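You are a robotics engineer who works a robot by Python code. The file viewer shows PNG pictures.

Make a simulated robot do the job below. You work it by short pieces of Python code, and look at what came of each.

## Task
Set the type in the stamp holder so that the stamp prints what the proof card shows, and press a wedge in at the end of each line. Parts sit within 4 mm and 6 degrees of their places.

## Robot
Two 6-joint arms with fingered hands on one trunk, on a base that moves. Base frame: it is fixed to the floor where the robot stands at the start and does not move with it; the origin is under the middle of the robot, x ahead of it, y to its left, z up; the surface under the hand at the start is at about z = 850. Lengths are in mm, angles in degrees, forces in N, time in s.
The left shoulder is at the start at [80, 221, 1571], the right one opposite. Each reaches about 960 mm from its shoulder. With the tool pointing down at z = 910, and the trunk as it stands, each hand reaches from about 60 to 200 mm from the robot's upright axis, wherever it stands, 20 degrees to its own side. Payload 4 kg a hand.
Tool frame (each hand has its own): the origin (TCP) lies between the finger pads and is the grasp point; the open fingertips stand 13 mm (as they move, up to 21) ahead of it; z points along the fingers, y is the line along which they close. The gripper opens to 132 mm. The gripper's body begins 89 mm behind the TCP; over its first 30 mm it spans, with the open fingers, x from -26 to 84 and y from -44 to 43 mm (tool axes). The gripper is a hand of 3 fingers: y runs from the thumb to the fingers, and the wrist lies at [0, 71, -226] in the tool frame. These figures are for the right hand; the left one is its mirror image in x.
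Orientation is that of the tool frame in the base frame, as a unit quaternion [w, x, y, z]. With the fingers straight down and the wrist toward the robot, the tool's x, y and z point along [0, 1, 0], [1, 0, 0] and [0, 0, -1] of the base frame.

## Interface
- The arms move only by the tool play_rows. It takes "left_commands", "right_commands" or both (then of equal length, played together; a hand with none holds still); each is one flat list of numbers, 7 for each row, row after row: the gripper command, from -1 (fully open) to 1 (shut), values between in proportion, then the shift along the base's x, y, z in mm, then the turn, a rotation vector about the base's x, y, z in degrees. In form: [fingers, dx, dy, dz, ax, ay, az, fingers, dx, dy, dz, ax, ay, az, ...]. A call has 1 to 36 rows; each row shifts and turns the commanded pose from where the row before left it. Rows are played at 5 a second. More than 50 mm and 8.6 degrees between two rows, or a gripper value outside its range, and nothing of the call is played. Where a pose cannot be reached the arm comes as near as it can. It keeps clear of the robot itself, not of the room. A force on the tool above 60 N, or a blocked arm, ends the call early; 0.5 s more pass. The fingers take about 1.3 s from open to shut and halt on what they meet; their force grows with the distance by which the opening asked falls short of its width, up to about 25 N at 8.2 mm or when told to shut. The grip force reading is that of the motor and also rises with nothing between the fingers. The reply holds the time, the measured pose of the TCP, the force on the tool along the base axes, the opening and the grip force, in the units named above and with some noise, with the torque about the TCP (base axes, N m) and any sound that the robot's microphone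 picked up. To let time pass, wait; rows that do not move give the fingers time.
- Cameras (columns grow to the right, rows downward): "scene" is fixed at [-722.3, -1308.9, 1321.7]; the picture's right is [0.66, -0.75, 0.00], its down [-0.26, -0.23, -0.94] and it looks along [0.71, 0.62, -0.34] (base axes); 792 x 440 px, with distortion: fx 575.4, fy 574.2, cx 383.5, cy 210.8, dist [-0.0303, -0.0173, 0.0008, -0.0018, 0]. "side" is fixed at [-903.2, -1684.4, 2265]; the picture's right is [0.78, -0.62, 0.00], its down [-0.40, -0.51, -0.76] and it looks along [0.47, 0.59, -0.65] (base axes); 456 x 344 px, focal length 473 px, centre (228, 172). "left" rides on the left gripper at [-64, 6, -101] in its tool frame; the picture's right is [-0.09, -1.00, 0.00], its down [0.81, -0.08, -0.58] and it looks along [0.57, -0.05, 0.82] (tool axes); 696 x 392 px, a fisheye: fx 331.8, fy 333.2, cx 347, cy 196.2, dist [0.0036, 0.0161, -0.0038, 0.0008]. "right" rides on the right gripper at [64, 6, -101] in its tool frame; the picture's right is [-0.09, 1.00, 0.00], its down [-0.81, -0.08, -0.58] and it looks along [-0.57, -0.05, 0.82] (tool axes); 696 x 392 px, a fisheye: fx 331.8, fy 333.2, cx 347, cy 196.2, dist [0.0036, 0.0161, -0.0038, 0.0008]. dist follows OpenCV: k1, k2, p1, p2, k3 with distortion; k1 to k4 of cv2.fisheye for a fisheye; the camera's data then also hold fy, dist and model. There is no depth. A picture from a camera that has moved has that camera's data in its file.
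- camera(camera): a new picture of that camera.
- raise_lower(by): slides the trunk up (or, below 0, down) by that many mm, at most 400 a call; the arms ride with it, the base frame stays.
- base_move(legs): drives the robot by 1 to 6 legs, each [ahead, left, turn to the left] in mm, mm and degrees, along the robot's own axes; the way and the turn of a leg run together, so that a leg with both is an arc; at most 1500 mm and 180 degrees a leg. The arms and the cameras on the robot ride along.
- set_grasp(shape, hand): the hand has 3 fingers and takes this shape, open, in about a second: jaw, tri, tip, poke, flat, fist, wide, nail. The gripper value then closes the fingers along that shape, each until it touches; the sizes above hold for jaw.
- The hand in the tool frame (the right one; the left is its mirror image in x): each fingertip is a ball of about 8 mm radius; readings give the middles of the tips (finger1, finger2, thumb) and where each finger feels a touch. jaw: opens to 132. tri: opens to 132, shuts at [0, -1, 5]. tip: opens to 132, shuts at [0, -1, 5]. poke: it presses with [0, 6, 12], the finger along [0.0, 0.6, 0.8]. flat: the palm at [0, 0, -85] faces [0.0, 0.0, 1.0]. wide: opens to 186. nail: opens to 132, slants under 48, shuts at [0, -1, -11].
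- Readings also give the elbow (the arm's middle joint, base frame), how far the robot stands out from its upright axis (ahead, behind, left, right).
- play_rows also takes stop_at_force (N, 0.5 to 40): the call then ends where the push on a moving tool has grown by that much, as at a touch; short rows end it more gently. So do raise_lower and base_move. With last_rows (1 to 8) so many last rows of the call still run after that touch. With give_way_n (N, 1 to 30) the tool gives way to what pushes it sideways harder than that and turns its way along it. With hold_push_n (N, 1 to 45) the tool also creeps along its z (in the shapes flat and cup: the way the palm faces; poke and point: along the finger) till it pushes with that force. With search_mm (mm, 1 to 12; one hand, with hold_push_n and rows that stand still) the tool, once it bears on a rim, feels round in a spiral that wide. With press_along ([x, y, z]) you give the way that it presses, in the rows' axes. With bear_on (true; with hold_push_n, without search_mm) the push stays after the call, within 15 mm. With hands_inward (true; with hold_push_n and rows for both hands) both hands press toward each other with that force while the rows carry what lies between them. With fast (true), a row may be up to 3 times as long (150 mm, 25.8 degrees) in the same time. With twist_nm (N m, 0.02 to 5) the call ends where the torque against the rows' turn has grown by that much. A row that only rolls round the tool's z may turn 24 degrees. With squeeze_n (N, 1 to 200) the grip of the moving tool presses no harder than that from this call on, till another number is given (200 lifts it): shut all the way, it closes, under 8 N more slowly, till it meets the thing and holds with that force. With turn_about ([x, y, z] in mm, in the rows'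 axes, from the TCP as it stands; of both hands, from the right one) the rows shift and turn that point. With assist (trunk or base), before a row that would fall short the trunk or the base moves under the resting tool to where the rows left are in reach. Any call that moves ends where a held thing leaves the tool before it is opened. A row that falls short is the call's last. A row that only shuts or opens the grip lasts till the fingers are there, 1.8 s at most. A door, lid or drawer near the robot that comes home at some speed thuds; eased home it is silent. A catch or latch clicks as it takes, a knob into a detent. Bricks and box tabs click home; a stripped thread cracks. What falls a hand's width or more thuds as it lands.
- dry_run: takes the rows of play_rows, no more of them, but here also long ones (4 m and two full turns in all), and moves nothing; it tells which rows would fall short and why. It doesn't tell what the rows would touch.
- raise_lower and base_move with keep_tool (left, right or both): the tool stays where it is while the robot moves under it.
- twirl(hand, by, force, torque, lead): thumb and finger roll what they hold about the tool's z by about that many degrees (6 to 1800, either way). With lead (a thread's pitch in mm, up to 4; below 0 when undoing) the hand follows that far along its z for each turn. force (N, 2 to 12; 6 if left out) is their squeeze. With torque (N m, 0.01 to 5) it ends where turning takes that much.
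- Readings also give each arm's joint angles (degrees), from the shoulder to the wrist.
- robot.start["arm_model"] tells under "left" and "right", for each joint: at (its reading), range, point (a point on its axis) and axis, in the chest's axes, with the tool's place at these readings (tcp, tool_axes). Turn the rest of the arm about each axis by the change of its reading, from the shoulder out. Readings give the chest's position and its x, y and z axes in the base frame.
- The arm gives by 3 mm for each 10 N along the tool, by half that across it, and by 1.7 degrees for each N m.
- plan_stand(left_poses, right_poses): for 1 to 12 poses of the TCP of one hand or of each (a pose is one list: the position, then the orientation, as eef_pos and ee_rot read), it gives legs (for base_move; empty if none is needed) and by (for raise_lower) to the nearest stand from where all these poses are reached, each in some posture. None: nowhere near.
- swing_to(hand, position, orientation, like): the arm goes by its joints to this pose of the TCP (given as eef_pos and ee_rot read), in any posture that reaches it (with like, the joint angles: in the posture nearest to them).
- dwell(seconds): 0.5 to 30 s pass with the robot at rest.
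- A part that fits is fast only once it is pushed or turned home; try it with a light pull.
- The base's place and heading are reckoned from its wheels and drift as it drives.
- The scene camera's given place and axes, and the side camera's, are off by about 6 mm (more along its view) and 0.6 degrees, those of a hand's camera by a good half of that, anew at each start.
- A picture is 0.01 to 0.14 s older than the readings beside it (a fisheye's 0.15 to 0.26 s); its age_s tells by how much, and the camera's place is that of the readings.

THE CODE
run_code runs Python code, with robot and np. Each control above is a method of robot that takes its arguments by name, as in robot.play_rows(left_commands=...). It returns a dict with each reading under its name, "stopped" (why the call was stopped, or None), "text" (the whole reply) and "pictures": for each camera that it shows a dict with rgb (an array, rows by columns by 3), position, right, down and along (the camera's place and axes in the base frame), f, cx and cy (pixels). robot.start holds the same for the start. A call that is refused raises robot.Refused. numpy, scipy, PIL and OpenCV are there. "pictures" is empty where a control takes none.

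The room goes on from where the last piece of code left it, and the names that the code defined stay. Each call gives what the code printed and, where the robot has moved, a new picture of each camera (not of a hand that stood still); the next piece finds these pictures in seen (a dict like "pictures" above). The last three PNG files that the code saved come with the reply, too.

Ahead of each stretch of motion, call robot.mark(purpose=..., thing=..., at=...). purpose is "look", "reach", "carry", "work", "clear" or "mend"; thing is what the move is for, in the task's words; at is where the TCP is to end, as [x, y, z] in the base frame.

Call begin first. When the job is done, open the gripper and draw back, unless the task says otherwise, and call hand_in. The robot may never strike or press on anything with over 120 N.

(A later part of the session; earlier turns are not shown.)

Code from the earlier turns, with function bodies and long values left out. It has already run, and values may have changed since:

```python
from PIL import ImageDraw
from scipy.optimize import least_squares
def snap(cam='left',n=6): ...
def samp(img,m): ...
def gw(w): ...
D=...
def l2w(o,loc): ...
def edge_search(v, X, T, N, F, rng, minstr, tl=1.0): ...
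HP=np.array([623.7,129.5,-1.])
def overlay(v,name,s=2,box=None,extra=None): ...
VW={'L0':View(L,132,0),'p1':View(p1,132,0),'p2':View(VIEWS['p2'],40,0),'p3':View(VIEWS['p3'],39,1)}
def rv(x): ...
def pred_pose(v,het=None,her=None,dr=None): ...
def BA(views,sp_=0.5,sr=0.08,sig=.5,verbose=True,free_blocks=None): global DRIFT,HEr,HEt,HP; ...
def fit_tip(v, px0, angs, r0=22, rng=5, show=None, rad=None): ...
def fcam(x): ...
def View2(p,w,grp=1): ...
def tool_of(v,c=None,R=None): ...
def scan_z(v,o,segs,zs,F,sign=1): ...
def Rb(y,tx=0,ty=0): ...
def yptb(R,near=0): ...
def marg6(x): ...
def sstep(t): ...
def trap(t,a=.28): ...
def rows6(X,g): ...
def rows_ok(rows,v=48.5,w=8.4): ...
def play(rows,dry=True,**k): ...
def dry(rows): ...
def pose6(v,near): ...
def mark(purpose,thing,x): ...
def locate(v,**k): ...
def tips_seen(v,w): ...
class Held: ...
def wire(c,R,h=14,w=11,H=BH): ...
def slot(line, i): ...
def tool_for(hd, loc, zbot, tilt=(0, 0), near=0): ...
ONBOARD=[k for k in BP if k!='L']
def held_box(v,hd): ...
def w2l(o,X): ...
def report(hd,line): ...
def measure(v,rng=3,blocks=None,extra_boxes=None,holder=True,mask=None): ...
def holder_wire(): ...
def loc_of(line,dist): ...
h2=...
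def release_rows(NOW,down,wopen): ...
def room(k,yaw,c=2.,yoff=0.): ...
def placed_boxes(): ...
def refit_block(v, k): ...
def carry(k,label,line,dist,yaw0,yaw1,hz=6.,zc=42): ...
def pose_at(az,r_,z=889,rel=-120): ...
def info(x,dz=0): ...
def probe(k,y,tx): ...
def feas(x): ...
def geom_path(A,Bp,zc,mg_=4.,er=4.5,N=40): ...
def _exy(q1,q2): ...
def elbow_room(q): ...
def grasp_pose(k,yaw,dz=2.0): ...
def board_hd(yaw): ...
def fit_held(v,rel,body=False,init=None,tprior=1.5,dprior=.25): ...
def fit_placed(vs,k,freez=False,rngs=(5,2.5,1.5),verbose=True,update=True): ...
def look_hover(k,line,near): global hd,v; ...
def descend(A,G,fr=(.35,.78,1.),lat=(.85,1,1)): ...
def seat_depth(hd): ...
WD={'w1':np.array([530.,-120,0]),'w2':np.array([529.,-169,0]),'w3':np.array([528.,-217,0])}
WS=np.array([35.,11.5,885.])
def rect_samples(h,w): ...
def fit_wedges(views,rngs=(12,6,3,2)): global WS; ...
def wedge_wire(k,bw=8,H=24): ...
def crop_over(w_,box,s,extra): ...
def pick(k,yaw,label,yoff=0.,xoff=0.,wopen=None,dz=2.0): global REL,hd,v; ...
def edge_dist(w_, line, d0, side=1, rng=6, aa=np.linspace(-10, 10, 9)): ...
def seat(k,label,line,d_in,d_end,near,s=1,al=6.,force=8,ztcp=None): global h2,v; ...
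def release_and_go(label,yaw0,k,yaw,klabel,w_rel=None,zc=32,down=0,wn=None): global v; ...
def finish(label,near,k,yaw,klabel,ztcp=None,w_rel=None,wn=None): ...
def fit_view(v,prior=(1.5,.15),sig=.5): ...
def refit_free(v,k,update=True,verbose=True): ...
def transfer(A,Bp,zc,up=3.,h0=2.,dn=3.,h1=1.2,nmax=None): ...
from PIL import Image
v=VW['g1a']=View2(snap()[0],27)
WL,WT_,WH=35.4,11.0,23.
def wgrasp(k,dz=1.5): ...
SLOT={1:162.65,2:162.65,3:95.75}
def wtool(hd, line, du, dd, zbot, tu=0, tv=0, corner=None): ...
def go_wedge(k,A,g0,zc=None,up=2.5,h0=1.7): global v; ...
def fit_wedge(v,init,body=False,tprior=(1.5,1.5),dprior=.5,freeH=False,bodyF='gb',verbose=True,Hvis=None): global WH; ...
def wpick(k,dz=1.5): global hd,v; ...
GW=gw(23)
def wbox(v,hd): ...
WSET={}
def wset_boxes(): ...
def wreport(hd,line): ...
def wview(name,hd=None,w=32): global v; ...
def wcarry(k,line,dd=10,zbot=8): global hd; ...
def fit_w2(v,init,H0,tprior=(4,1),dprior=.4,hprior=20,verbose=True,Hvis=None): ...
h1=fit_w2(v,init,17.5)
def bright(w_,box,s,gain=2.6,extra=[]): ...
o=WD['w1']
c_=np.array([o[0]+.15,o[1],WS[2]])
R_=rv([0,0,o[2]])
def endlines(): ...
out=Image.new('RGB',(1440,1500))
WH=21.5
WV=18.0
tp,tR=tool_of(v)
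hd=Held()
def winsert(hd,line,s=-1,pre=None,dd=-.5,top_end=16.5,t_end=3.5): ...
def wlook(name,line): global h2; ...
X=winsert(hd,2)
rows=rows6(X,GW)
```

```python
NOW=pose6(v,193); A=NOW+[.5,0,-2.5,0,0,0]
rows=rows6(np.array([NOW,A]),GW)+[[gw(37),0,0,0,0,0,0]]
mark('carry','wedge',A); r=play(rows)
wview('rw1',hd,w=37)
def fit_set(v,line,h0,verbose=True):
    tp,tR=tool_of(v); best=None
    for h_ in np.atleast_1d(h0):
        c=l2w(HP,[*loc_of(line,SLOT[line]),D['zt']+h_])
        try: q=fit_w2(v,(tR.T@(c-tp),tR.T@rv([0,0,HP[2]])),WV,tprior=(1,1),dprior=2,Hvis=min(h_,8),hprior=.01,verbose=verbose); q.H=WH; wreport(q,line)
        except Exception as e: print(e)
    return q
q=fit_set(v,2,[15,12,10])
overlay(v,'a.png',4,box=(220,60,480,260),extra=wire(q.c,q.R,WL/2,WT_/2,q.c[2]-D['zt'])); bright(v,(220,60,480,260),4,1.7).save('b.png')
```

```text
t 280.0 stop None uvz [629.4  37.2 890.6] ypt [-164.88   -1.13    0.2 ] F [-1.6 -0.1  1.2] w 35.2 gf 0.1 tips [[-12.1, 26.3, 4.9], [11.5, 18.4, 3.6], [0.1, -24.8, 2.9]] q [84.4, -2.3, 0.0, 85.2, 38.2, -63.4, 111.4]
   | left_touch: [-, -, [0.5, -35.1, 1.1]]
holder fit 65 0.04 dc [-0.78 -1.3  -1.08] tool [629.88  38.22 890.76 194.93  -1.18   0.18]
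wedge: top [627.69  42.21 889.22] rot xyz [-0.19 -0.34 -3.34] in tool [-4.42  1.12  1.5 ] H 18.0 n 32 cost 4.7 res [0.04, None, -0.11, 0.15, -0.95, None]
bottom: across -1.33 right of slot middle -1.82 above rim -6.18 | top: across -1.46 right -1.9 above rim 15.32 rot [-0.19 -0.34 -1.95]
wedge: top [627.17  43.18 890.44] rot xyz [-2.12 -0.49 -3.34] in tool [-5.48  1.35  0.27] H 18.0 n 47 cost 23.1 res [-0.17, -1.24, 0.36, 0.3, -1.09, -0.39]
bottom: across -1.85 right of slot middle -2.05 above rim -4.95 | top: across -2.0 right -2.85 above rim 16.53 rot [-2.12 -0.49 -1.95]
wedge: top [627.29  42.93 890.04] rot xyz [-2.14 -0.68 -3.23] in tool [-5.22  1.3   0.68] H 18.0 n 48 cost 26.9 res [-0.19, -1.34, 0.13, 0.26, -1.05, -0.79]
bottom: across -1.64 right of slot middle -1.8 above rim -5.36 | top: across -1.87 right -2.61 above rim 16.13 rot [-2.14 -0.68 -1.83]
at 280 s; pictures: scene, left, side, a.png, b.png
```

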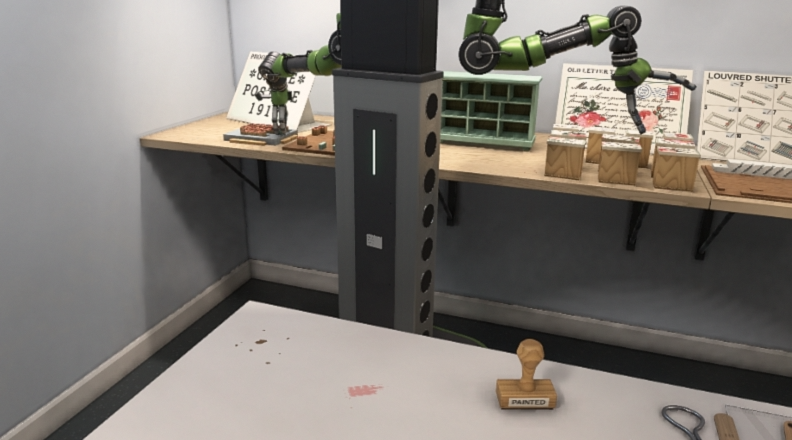

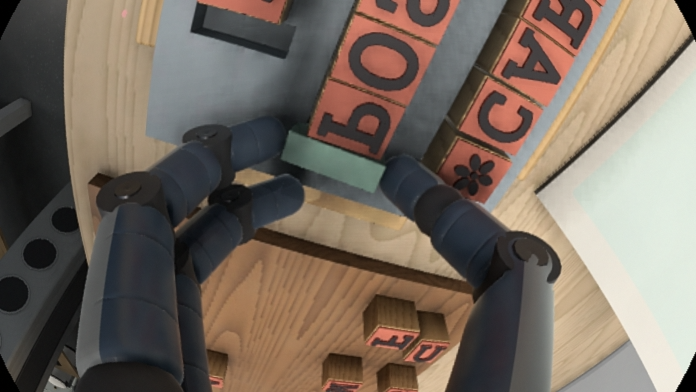

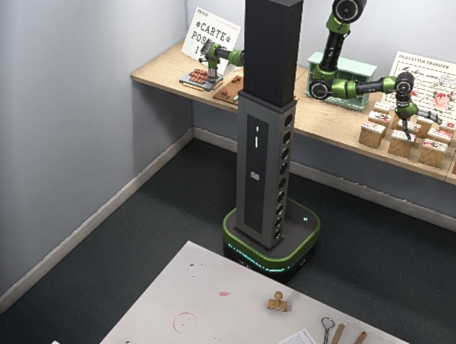

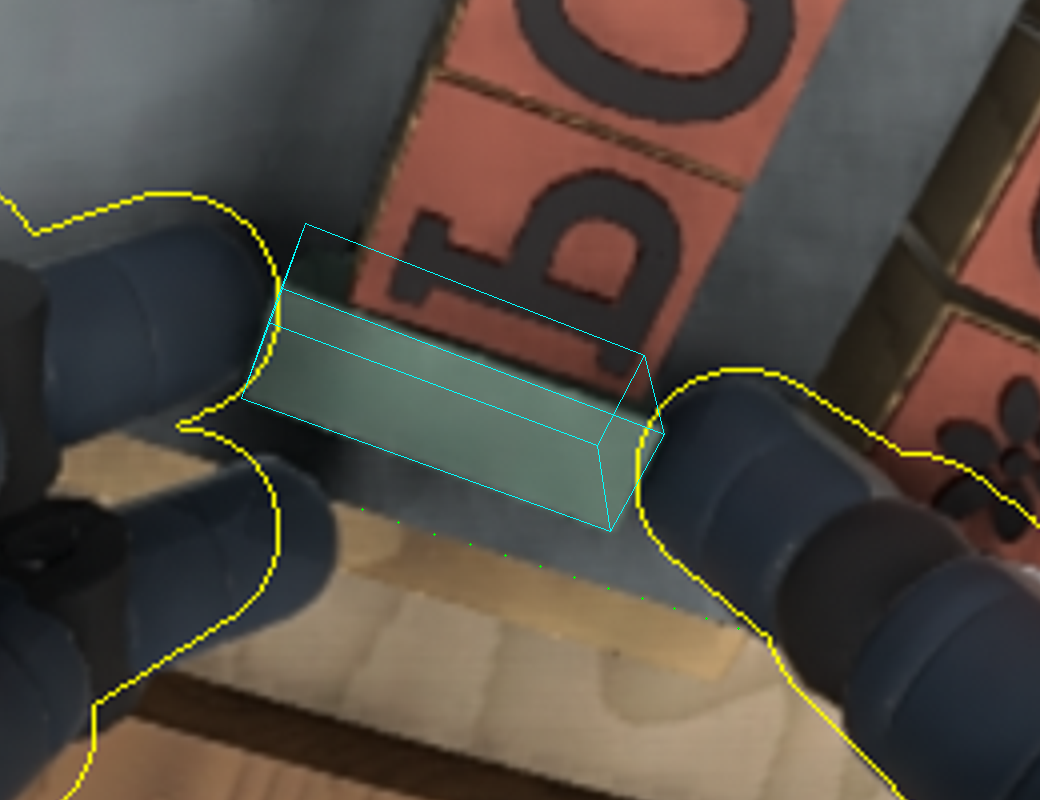

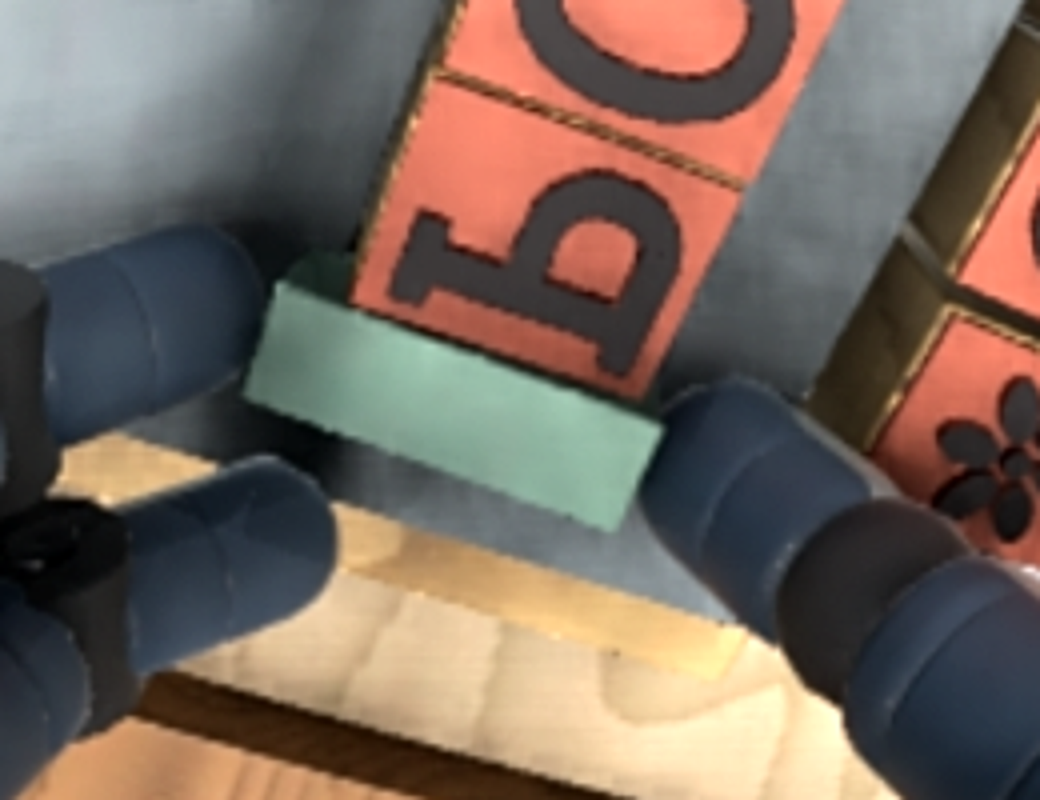

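```python
PYAW=26.5
def wpress_pose(line,top,dd=1.0,yaw=None,mid=(-6,-.5,12.5)):
    y=180+HP[2]+(PYAW if yaw is None else yaw); R=Rb(y,2,0); c=l2w(HP,[*loc_of(line,SLOT[line]+dd),D['zt']+top]); return np.r_[c-R@np.array(mid,float),y,2,0]
NOW=pose6(v,193); P=wpress_pose(2,15.5+3.5); print(P.round(1),info(P),info(wpress_pose(3,10)),info(wpress_pose(1,10)))
def over_rows(NOW,P,g0):
    X=[NOW]
    for f,z in ((0,.35),(.08,.9),(.45,1.12),(.85,1.08),(1,1)):
        x=NOW+(P-NOW)*f; x[2]=NOW[2]+(P[2]-NOW[2])*z; X.append(x)
    return rows6(np.array(X),[g0,g0,g0,1,1])
rows=over_rows(NOW,P,gw(37))
if dry(rows):
    mark('reach','wedge',P); r=play(rows,squeeze_n=200)
    wview('pw1',None,w=0); bright(v,(220,60,480,260),4,1.7).save('b.png')
```

```text
[631.6  33.8 905.4 205.1   2.    0. ] (27, 126) (18, 135) (34, 142)
t 281.6 stop None uvz [632.1  33.7 903.7] ypt [-154.94    2.28    0.17] F [ 0.6 -0.2 -0.2] w 10.1 gf 0.1 tips [[-12.1, 12.4, 4.9], [12.1, 10.1, 6.2], [-0.5, -16.6, 4.1]] q [80.8, -3.6, 0.0, 89.6, 29.0, -60.3, 127.9]
holder fit 61 0.06 dc [-1.09 -0.2  -0.05] tool [632.42  33.5  904.84 204.98   2.36   0.07]
at 282 s; pictures: scene, left, side, b.png
```

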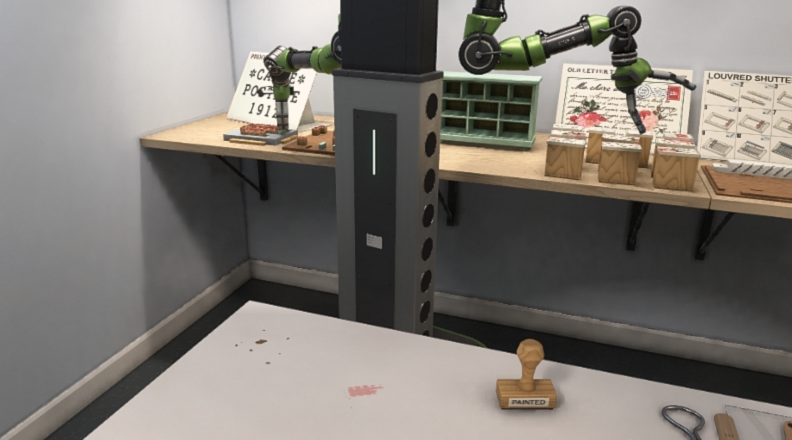

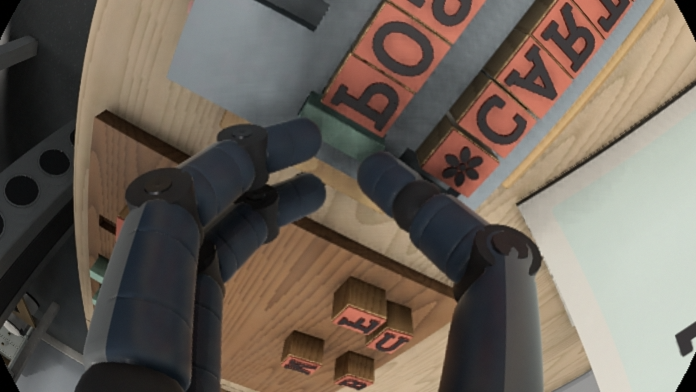

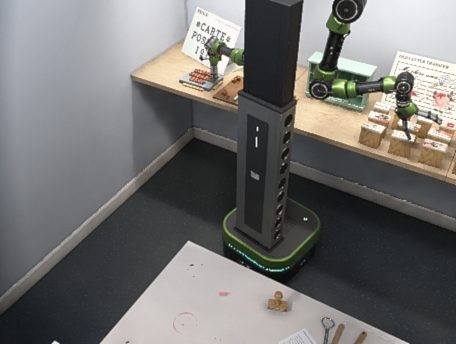

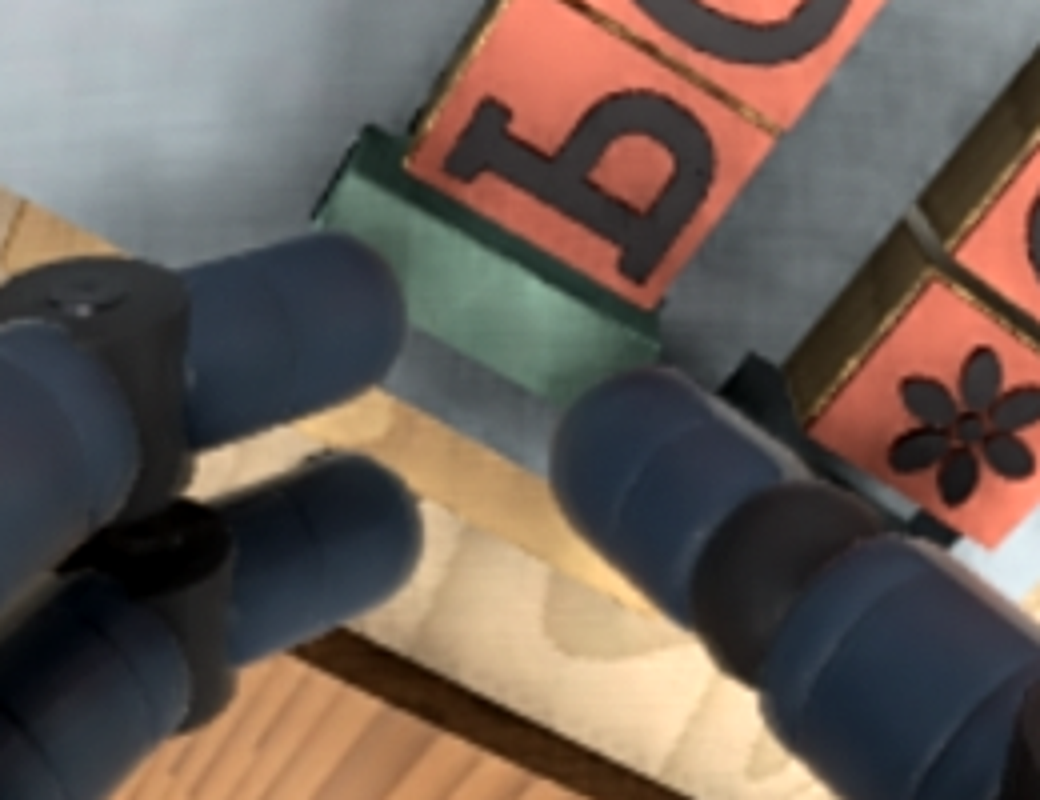

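```python
def fit_top(vs,line,h0,verbose=True,lat=(.5,.4)):
    # top face of a wedge standing in its slot: across, along, height, yaw
    h,w=WL/2,WT_/2; cs=np.array([[h,w,0],[h,-w,0],[-h,-w,0],[-h,w,0]]); ns=[(1,0,0),(0,-1,0),(-1,0,0),(0,1,0)]
    loc=np.vstack([cs[i]*(1-t)+cs[(i+1)%4]*t for i in range(4) for t in np.linspace(.1,.9,18 if i%2 else 8)]); m=[8,18,8,18]
    T=np.repeat([(cs[(i+1)%4]-cs[i])/np.linalg.norm(cs[(i+1)%4]-cs[i]) for i in range(4)],m,0); N=np.repeat(ns,m,0).astype(float); ID=np.repeat(range(4),m)
    x=np.array([0,0,h0,0.]); P3=lambda x,l_: l_@rv([0,0,HP[2]+x[3]]).T+l2w(HP,[*(loc_of(line,SLOT[line]+x[1])+[x[0],0]),D['zt']+x[2]])
    for rng in (5,3,2,1.5):
        M=[]
        for w_ in vs:
            F=w_.f[...,1]+1.5*(2*w_.f[...,1]-w_.f[...,0]-w_.f[...,2]); G=2*w_.f[...,1]-w_.f[...,0]-w_.f[...,2]; R=rv([0,0,HP[2]])
            px,n,st,ok,ppm=edge_search(w_,P3(x,loc),T@R.T,N@R.T,F,rng,4,tl=.6)
            ok&=np.nan_to_num(samp(G,px-2*n))>14; fb=w_.f[...,2]-w_.f[...,1]; ok&=np.nan_to_num(samp(fb,px+2.5*n))<9
            M.append((w_,loc[ok],px[ok],n[ok],ID[ok]))
        f=lambda x: np.concatenate([((w_.pr(P3(x,l_))-px)*n).sum(1)/.6 for w_,l_,px,n,_ in M]+[x[:2]/np.array(lat)*2,[x[3]/.7]])
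        s=least_squares(f,x,loss='soft_l1'); x=s.x
    if verbose: print('line',line,'wedge: across',x[0].round(2),'right',x[1].round(2),'top above rim',x[2].round(2),'yaw',x[3].round(2),'pts',[int(sum((m_[4]==j).sum() for m_ in M)) for j in range(4)],'cost',round(s.cost,1))
    return x,[P3(x,np.vstack([cs,cs[:1]]))]
for h_ in (9,12,15): x_,ex=fit_top([v],2,h_)
x_,ex=fit_top([v],2,12); bright(v,(270,70,420,180),7,1.8,ex).save('a.png')
r=snap; p_=robot.camera(camera='left'); print(p_['text'][:600])
```

```text
line 2 wedge: across -0.36 right 0.08 top above rim 12.43 yaw 0.49 pts [1, 11, 5, 18] cost 4.3
line 2 wedge: across -0.36 right 0.08 top above rim 12.43 yaw 0.49 pts [1, 11, 5, 18] cost 4.3
line 2 wedge: across -0.35 right 0.08 top above rim 12.43 yaw 0.49 pts [1, 11, 5, 18] cost 4.3
line 2 wedge: across -0.36 right 0.08 top above rim 12.43 yaw 0.49 pts [1, 11, 5, 18] cost 4.3
taken
at 282 s; pictures: a.png
```

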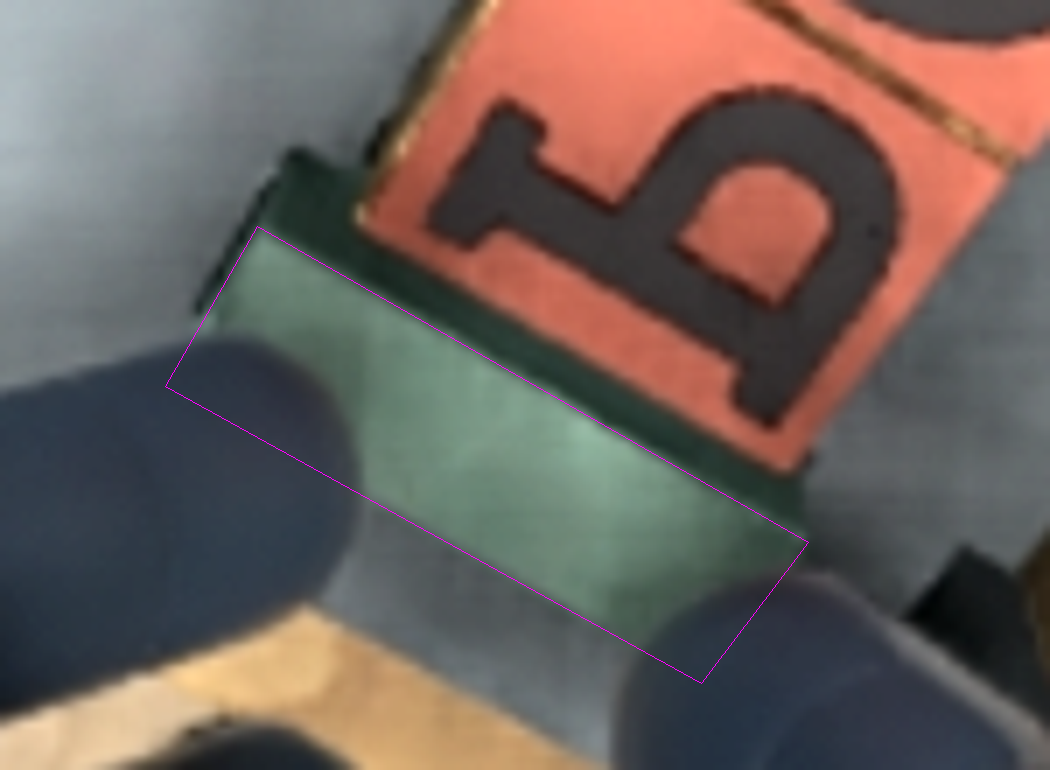

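```python
NOW=pose6(v,205); P=wpress_pose(2,12.4)
mark('work','wedge',P)
X=np.array([NOW+(P-NOW)*f for f in (0,.3,.6,.8,1.)]+[P-[0,0,1.2,0,0,0],P-[0,0,2.4,0,0,0]])
r=play(rows6(X,1),stop_at_force=3); print(r['text'])
r=play([[1,0,0,0,0,0,0]]*6,hold_push_n=16); print(r['text'])
wview('qw1',None,w=0); x_,ex=fit_top([v],2,12); bright(v,(270,70,420,180),7,1.8,ex).save('a.png')
```

```text
t 283.7 stop stopped in row 6 (left hand): the force on the tool changed by as much as was asked; the commanded pose now lies on the row's line, as far along as the tool got uvz [632.4  35.3 897.7] ypt [-154.83    2.38    0.21] F [-0.1 -0.5  2.3] w 0.0 gf 24.7 tips [[-11.7, 1.0, 2.2], [11.7, -0.2, 2.7], [0.0, -2.0, 1.2]] q [80.9, -3.4, 0.0, 88.4, 29.4, -59.4, 127.2]
   | heard: snap
time: 283.7
left_eef_pos: [575.5, 264.6, 897.7]
left_ee_rot: [0.02, 0.929, -0.369, -0.006]
left_contact_force: [0.1, -0.5, 2.3]
left_moment: [0.01, 0.02, -0.02]
left_grip_width: 0.0
left_grasp_force: 24.7
left_shape: tip
left_fingertips: [[-11.7, 1.0, 2.2], [11.7, -0.2, 2.7], [0.0, -2.0, 1.2]]
left_joint angles: [80.9, -3.4, 0.0, 88.4, 29.4, -59.4, 127.2]
left_elbow: [532.9, -120.6, 1193.1]
right_eef_pos: [799.9, -918.5, 1080.6]
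right_ee_rot: [0.407, 0.878, 0.228, 0.107]
right_contact_force: [0.9, 0.6, -0.1]
right_moment: [0.0, 0.01, -0.01]
right_grip_width: 132.0
right_grasp_force: 0.0
right_shape: jaw
right_fingertips: [[11.8, 74.0, 4.2], [-12.6, 73.6, 4.7], [-0.1, -74.8, 3.8]]
right_joint angles: [70.0, -15.0, 0.0, 125.2, 0.2, -100.4, 0.1]
right_elbow: [572.7, -515.3, 1198.5]
left joints allow a turn about the tool's z of: [100.0, -30.0]
trunk travel left (down, up): [-823.0, 17.0]
robot x, y, heading: [490.3, -365.9, 9.3]
stands out: [290.0, 290.0, 683.0, 662.0]
chest position: [490.3, -363.6, 1570.0]
chest axes: [[0.9871, 0.1601, -0.0005], [-0.1601, 0.9871, -0.0002], [0.0005, 0.0002, 1.0]]
heard: snap
stopped in row 6 (left hand): the force on the tool changed by as much as was asked; the commanded pose now lies on the row's line, as far along as the tool got
t 285.0 stop None uvz [631.7  34.4 895.9] ypt [-154.57    1.51   -0.39] F [-2.3 -2.5 15.6] w 0.0 gf 25.0 tips [[-11.5, 0.1, 2.6], [11.7, -0.2, 2.7], [-0.5, -2.0, 0.0]] q [81.0, -3.6, 0.0, 88.1, 29.9, -58.3, 126.5]
time: 285.0
left_eef_pos: [575.1, 263.5, 895.9]
left_ee_rot: [0.011, 0.93, -0.367, -0.008]
left_contact_force: [-1.2, -3.2, 15.6]
left_mean force: [-0.93, -2.92, 11.43]
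left_moment: [0.07, 0.06, 0.04]
left_grip_width: 0.0
left_grasp_force: 25.0
left_shape: tip
left_fingertips: [[-11.5, 0.1, 2.6], [11.7, -0.2, 2.7], [-0.5, -2.0, 0.0]]
left_joint angles: [81.0, -3.6, 0.0, 88.1, 29.9, -58.3, 126.5]
left_elbow: [530.8, -118.8, 1193.5]
right_eef_pos: [800.0, -920.9, 1080.5]
right_ee_rot: [0.406, 0.879, 0.228, 0.107]
right_contact_force: [0.9, 0.8, 0.1]
right_mean force: [-0.04, 0.11, -0.12]
right_moment: [0.02, 0.0, 0.02]
right_grip_width: 132.0
right_grasp_force: 0.0
right_shape: jaw
right_fingertips: [[11.8, 74.0, 4.2], [-12.6, 73.6, 4.7], [-0.1, -74.8, 3.8]]
right_joint angles: [70.0, -15.0, 0.0, 125.1, 0.2, -100.3, 0.1]
right_elbow: [572.7, -515.3, 1198.5]
left joints allow a turn about the tool's z of: [110.0, -30.0]
trunk travel left (down, up): [-823.0, 17.0]
robot x, y, heading: [490.3, -365.9, 9.3]
stands out: [290.0, 290.0, 680.0, 664.0]
chest position: [489.7, -368.1, 1570.9]
chest axes: [[0.9871, 0.1601, 0.0], [-0.1601, 0.9871, 0.0017], [0.0002, -0.0017, 1.0]]
holder fit 60 0.05 dc [-1.07 -0.98  0.22] tool [631.    33.54 897.9  205.2    1.58  -0.41]
line 2 wedge: across -0.55 right -0.64 top above rim 13.54 yaw 0.51 pts [5, 0, 6, 10] cost 7.0
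at 285 s; pictures: scene, left, side, a.png
```

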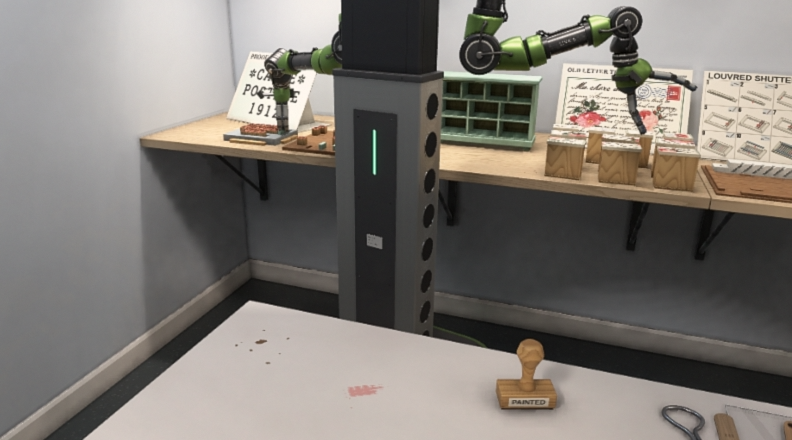

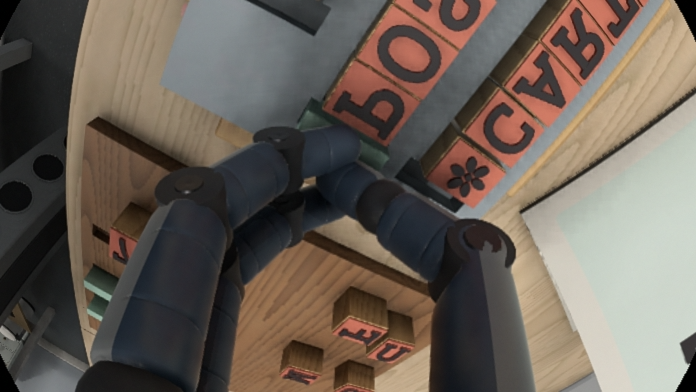

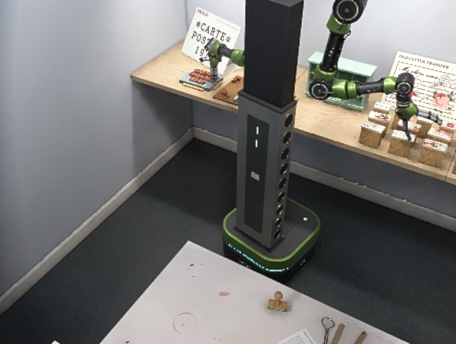

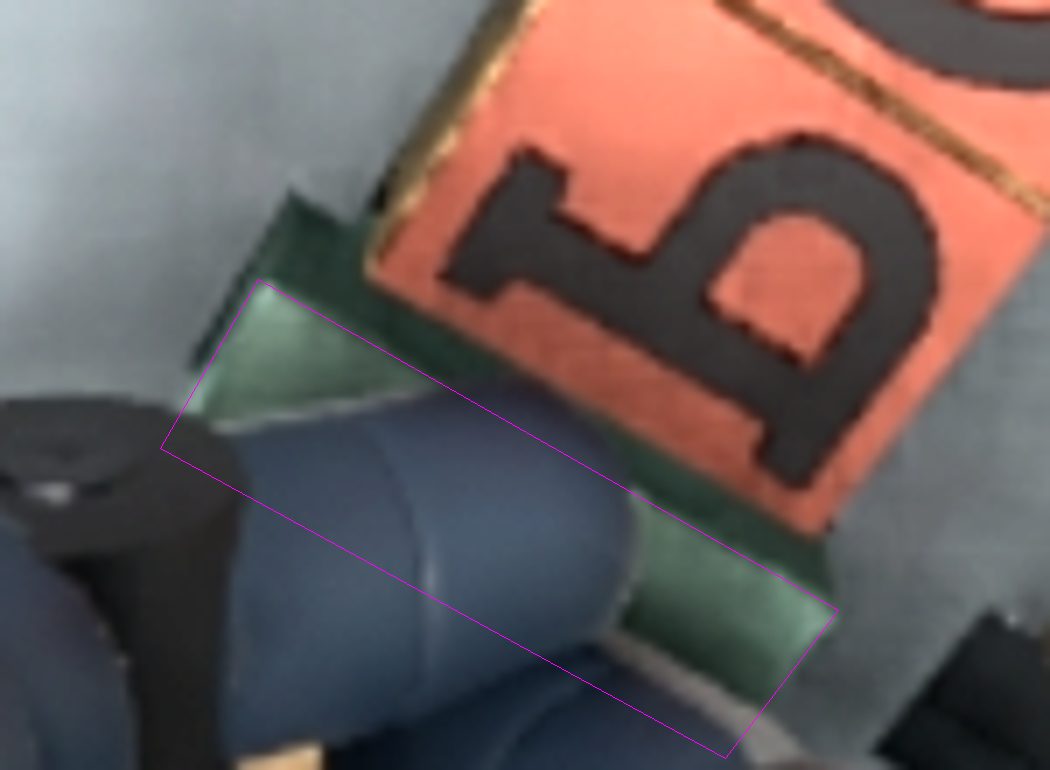

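```python
WSET[2]=13.
NOW=pose6(v,205); A=NOW-[0,0,4,0,0,0]   # the commanded pose lies a little deeper than the pressed hand
go_wedge('w2',NOW,1,zc=D['zb']+34,up=2.2,h0=1.2)
o=WD['w2']; overlay(v,'a.png',3,box=(150,10,560,300),extra=wire(np.array([o[0],o[1],WS[2]]),rv([0,0,o[2]]),WL/2,WT_/2,16.4))
```

```text
t 287.9 stop None uvz [ 529.6 -168.2  896.9] ypt [-166.94    2.3     0.3 ] F [ 0.8  0.  -0.4] w 41.6 gf 0.1 tips [[-11.2, 28.9, 4.3], [11.6, 29.0, 5.5], [-0.4, -30.1, 3.9]] q [93.0, -34.6, 0.0, 111.3, 38.3, -66.2, 99.8]
fit n 21 med 0.14 dc [-1.45 -1.28  0.  ] dr [-0.01  0.08 -0.14]
tool [ 529.72 -168.31  898.33  192.78    2.39    0.2 ] aim [ 530.13 -168.76  905.38  192.9     2.      0.  ]
at 288 s; pictures: scene, left, side, a.png
```

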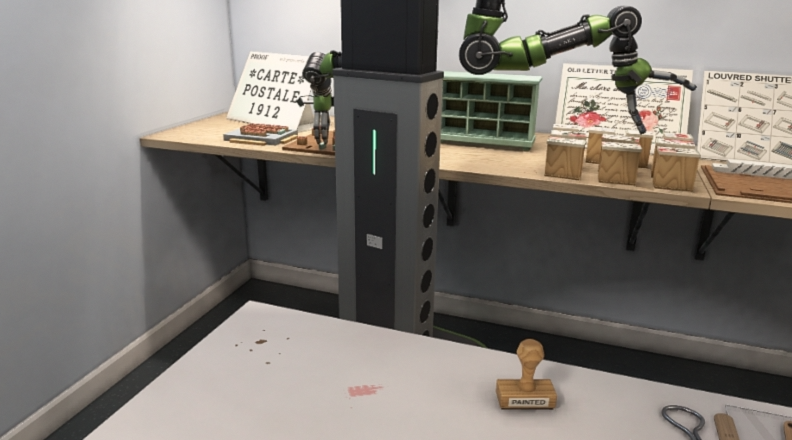

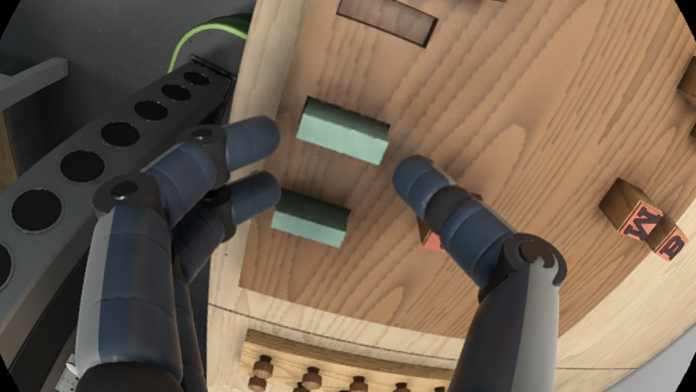

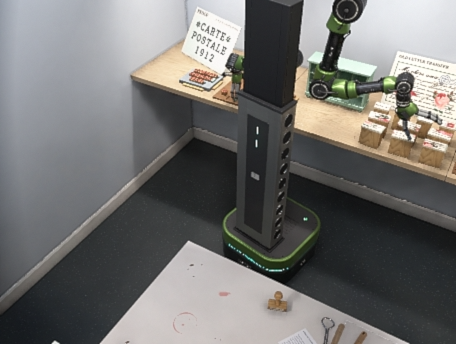

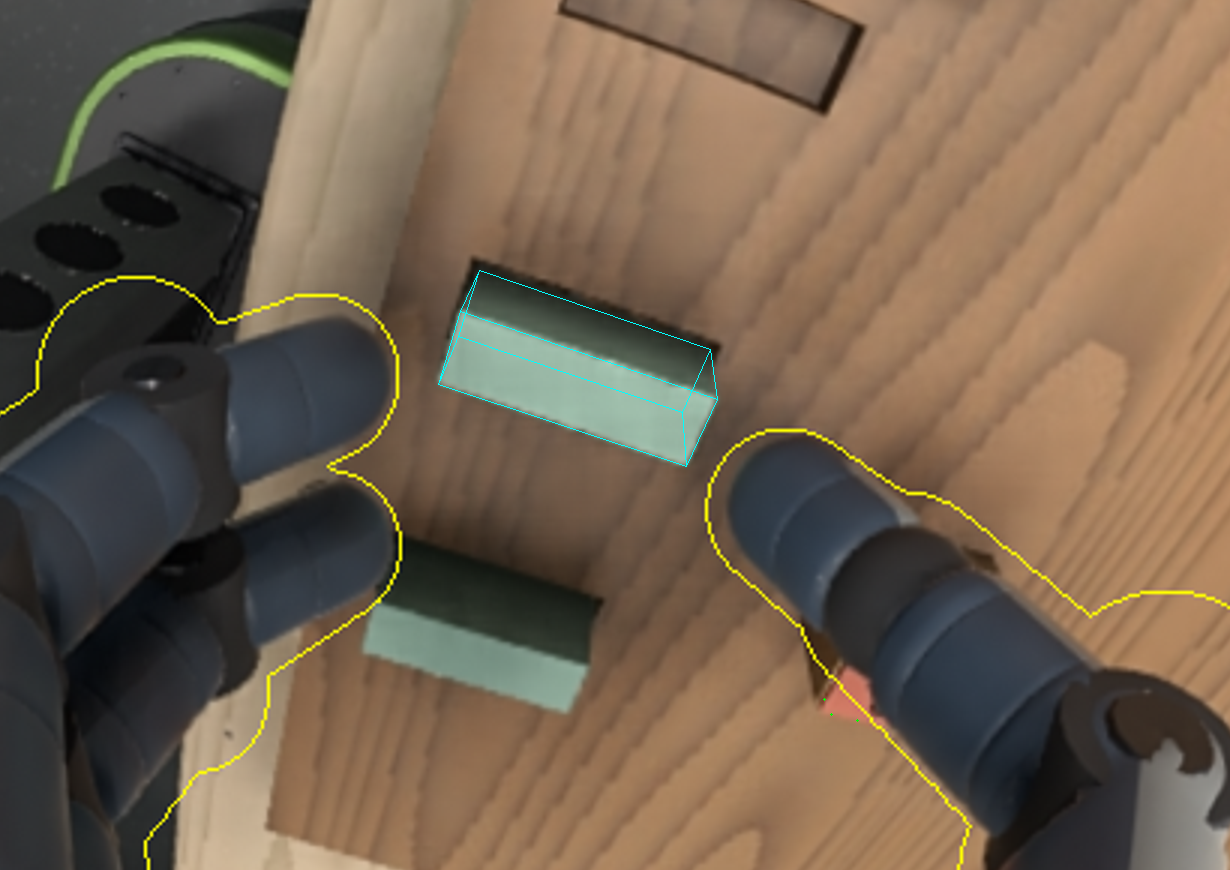

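```python
o=np.array([530.4,-112.83,-1.3])
def rect(o,h,w,z): return l2w(o,np.array([[h,w,z],[h,-w,z],[-h,-w,z],[-h,w,z],[h,w,z]],float))
def prof(w_,pts_fn,ts,F):
    return np.array([np.nanmean(samp(F,w_.pr(pts_fn(t)))) for t in ts])
# far wall of the pocket: profile along u at board height
ts=np.arange(13,23,.25); pf=prof(v,lambda t: l2w(o,np.array([[t,y,862.5] for y in np.linspace(-5,3,12)])),ts,v.f[...,0])
print([(float(a),int(b)) for a,b in zip(ts,pf)]); print('cam',w2l(o,v.c))
bright(v,(325,0,450,60),10,1.4).save('a.png')
w_=VW['rw1']; os_=np.r_[l2w(HP,[*loc_of(3,SLOT[3]),0])[:2],HP[2]]
ts=np.arange(6,23,.25); pf=prof(w_,lambda t: l2w(os_,np.array([[t,y,D['zt']] for y in np.linspace(-3,3,12)])),ts,w_.f[...,1])
print([(float(a),int(b)) for a,b in zip(ts,pf)]); print('cam',w2l(os_,w_.c))
bright(w_,(180,0,310,70),10,2.2,[rect(os_,18.4,6.05,D['zt']),rect(os_,18.4,6.05,D['zt']-12)]).save('b.png')
```

```text
[(13.0, 139), (13.25, 138), (13.5, 137), (13.75, 136), (14.0, 135), (14.25, 133), (14.5, 132), (14.75, 131), (15.0, 129), (15.25, 127), (15.5, 125), (15.75, 123), (16.0, 121), (16.25, 120), (16.5, 119), (16.75, 114), (17.0, 102), (17.25, 81), (17.5, 60), (17.75, 45), (18.0, 38), (18.25, 38), (18.5, 46), (18.75, 66), (19.0, 98), (19.25, 130), (19.5, 151), (19.75, 163), (20.0, 167), (20.25, 169), (20.5, 170), (20.75, 172), (21.0, 174), (21.25, 175), (21.5, 176), (21.75, 177), (22.0, 178), (22.25, 179), (22.5, 179), (22.75, 179)]
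cam [-11.66446216   6.24584171 997.46336694]
[(6.0, 61), (6.25, 61), (6.5, 61), (6.75, 60), (7.0, 60), (7.25, 59), (7.5, 59), (7.75, 59), (8.0, 60), (8.25, 59), (8.5, 60), (8.75, 60), (9.0, 60), (9.25, 59), (9.5, 58), (9.75, 58), (10.0, 57), (10.25, 57), (10.5, 56), (10.75, 56), (11.0, 56), (11.25, 55), (11.5, 55), (11.75, 55), (12.0, 55), (12.25, 55), (12.5, 54), (12.75, 54), (13.0, 54), (13.25, 54), (13.5, 54), (13.75, 53), (14.0, 53), (14.25, 52), (14.5, 51), (14.75, 51), (15.0, 50), (15.25, 50), (15.5, 49), (15.75, 49), (16.0, 48), (16.25, 47), (16.5, 47), (16.75, 46), (17.0, 46), (17.25, 46), (17.5, 46), (17.75, 45), (18.0, 47), (18.25, 53), (18.5, 65), (18.75, 76), (19.0, 81), (19.25, 82), (19.5, 81), (19.75, 81), (20.0, 80), (20.25, 79), (20.5, 78), (20.75, 78), (21.0, 77), (21.25, 76), (21.5, 75), (21.75, 74), (22.0, 73), (22.25, 73), (22.5, 72), (22.75, 72)]
cam [ 28.25363331  23.92847192 989.91478703]
at 288 s; pictures: a.png, b.png
```

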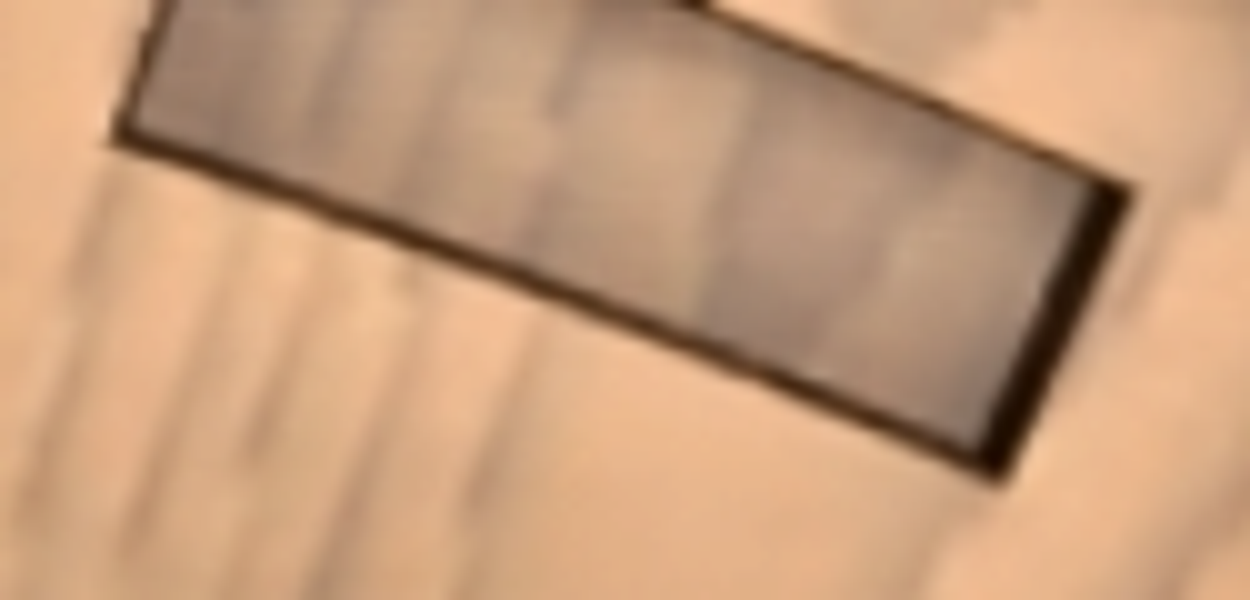

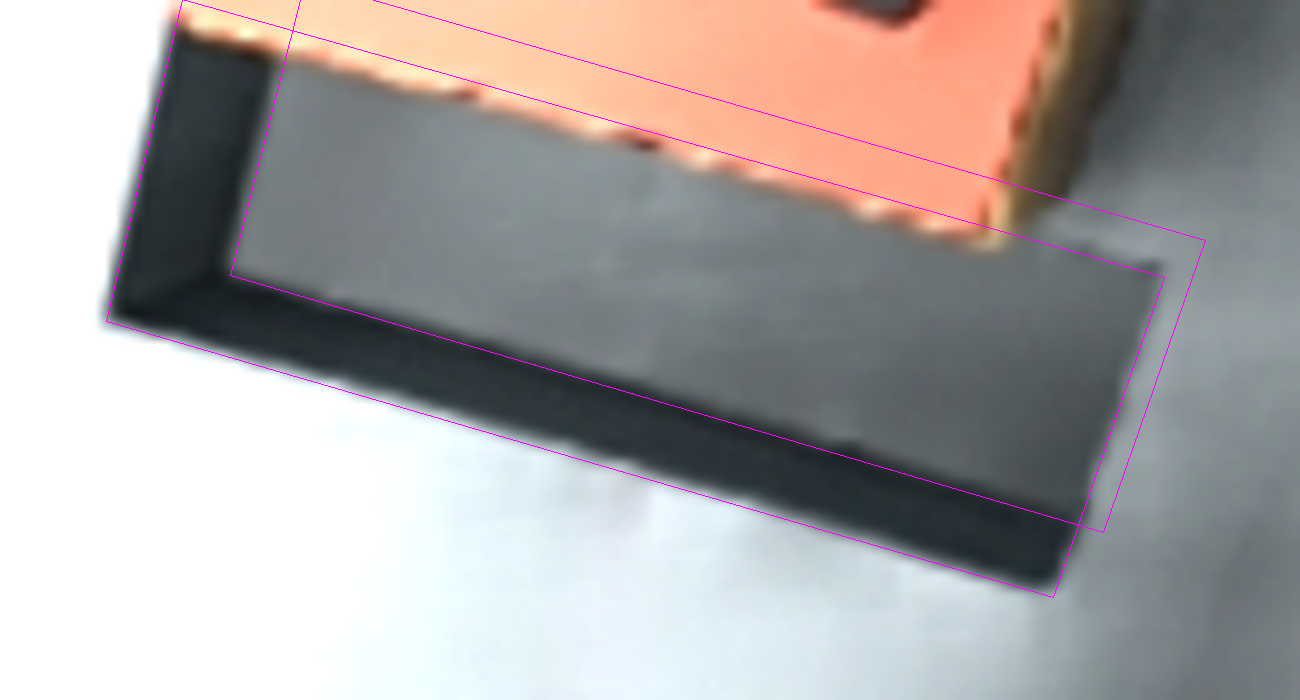

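```python
WH=24.8; WOFF=np.array([-5.7,1.2]); WYAW=13.8; GW=gw(23)
def wpick(k,dz=1.5):
    global v,hd
    v=VW['h'+k]; NOW=pose6(v,193); tp,tR=tool_of(v); o=WD[k]
    h_=fit_wedge(v,(tR.T@(np.array([o[0],o[1],WS[2]])-tp),tR.T@rv([0,0,o[2]])),tprior=(.05,.05),dprior=.05)
    WD[k]=np.array([h_.c[0],h_.c[1],h_.eul[2]]); G=wgrasp(k,dz)
    rows=rows6(descend(NOW,G),gw(42))+[[gw(42),0,0,0,0,0,0]]
    mark('reach','wedge',G); r=play(rows+[[GW,0,0,0,0,0,0]],squeeze_n=8)
    v=VW['g'+k]=View2(snap()[0],32)
    try: locate(v,blocks=ONBOARD,holder=False)
    except ValueError: v=VW['g'+k]=View2(snap()[0],32); v.meas=[]; print('no blocks in view')
    print('tool',pose6(v,193).round(2),'aim',G.round(2))
    tp,tR=tool_of(v); o=WD[k]
    hd=fit_w2(v,(tR.T@(np.array([o[0],o[1],WS[2]])-tp),tR.T@rv([0,0,o[2]])),WV,tprior=(1.5,.4),dprior=.4,hprior=.05)
    overlay(v,'a.png',4,box=(220,60,480,260),extra=wire(hd.c,hd.R,WL/2,WT_/2,WV))
wpick('w2')
```

```text
wedge: top [ 528.99 -162.75  878.87] rot xyz [-0.   -0.   -1.38] in tool [-5.65 -1.33 19.4 ] H 24.8 n 50 bottom pts 0 med 0.15
t 290.2 stop None uvz [ 530.3 -168.1  878.9] ypt [-166.94    1.74    0.14] F [ 1.   0.6 -0.7] w 30.2 gf 7.8 tips [[-12.1, 25.0, 5.7], [12.5, 18.2, 3.8], [0.9, -21.7, 2.7]] q [93.5, -33.7, 0.0, 107.6, 39.7, -64.2, 97.2]
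   | left_touch: [[-10.3, 18.1, 4.9], -, [-2.2, -15.2, 4.5]]
fit n 25 med 0.34 dc [ 0.45 -1.4  -2.42] dr [-0.15 -0.09 -0.75]
tool [ 531.97 -168.14  877.35  192.36    1.46   -0.04] aim [ 531.44 -168.04  880.32  192.42    2.      0.  ]
wedge: top [ 529.67 -163.74  878.36] rot xyz [-0.46  0.11 -3.99] in tool [-4.78  1.33 -0.98] H 18.0 n 71 cost 11.1 res [0.04, -0.03, 0.05, 0.4, 0.17, 0.68, -0.02]
at 290 s; pictures: scene, left, side, a.png
```

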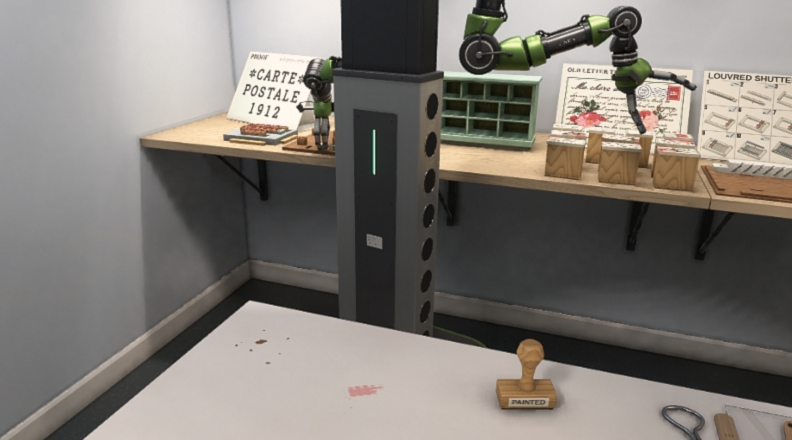

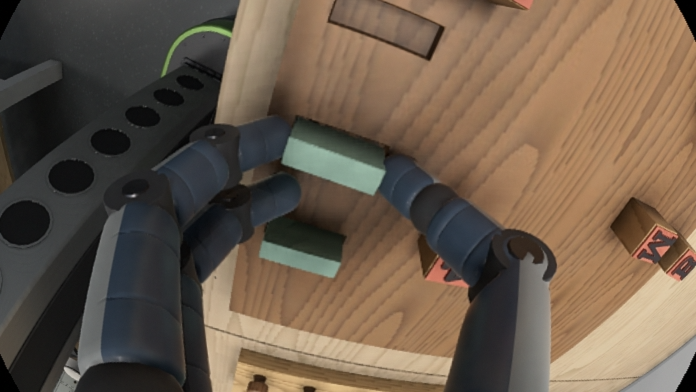

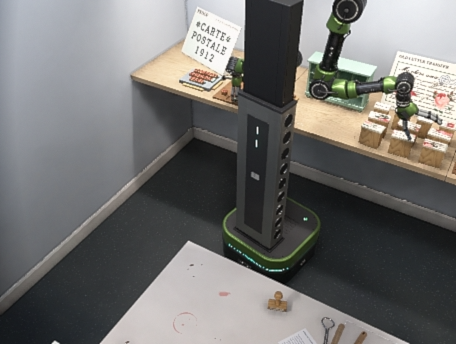

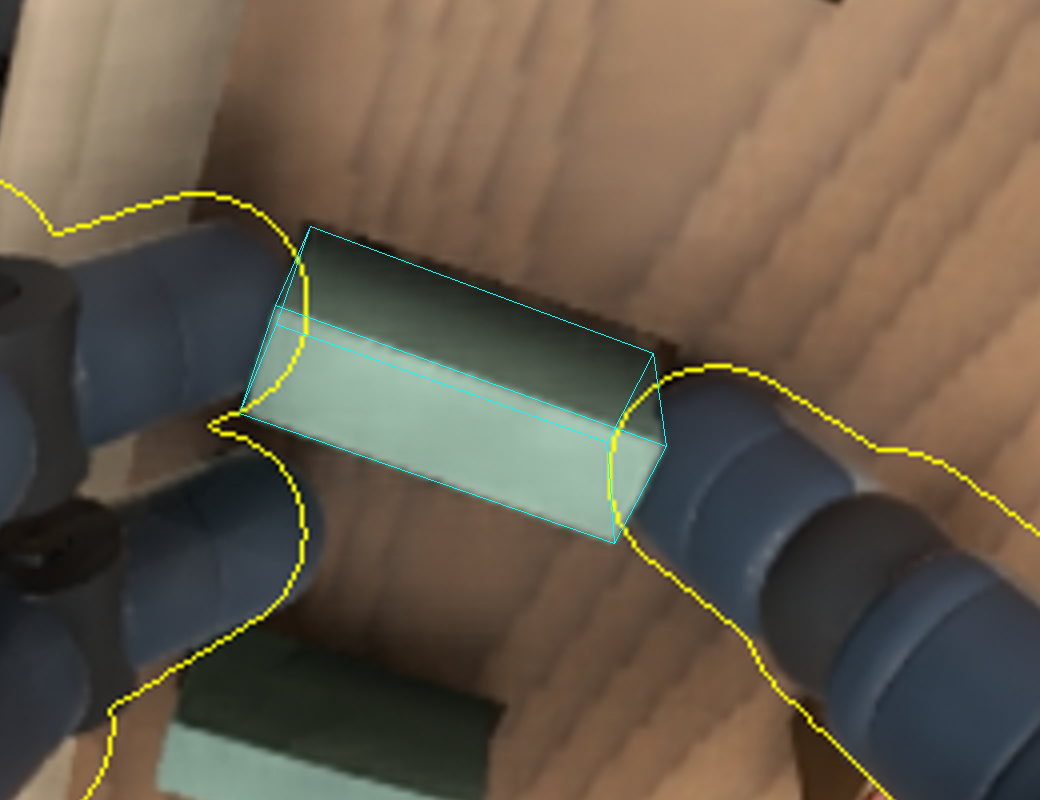

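```python
for vn,ini in (('gw1',np.array([-4.2,1.8,2.])),('gw2',np.array([-4.8,1.3,0.]))):
    w_=VW[vn]; tp,tR=tool_of(w_); q=fit_w2(w_,(ini,tR.T@rv([0,0,-3.3])),WV,tprior=(1.5,.4),dprior=3,hprior=.05)
# fix the view on the untouched third wedge
v=VW['gw2']=View2(v.p,32); v.meas=[]; tp,tR=tool_of(v); o=WD['w3']
q3=fit_wedge(v,(tR.T@(np.array([o[0],o[1],WS[2]])-tp),tR.T@rv([0,0,o[2]])),tprior=(.05,.05),dprior=3); print('w3 seen off by',(q3.c-[o[0],o[1],WS[2]]).round(2),'tool by readings',pose6(v,193).round(2))
```

```text
wedge: top [ 528.67 -113.07  880.27] rot xyz [ 0.02 -0.25 -3.22] in tool [-4.96  1.85  0.71] H 18.0 n 71 cost 9.5 res [-0.1, -0.17, 0.05, 0.25, 0.07, 0.22, -0.05]
wedge: top [ 529.67 -164.06  877.82] rot xyz [-0.21  0.03 -3.87] in tool [-4.47  1.38 -0.44] H 18.0 n 72 cost 10.3 res [-0.05, -0.14, -0.1, 0.26, -0.19, 0.51, -0.05]
wedge: top [ 528.43 -213.05  879.83] rot xyz [-0.    0.   -1.12] in tool [44.14 13.11  0.69] H 24.8 n 50 bottom pts 0 med 0.05
w3 seen off by [ 0.67 -0.15  0.96] tool by readings [ 531.35 -167.1   879.97  192.92    1.95    0.13]
at 290 s; pictures: none, as the robot has not moved
```

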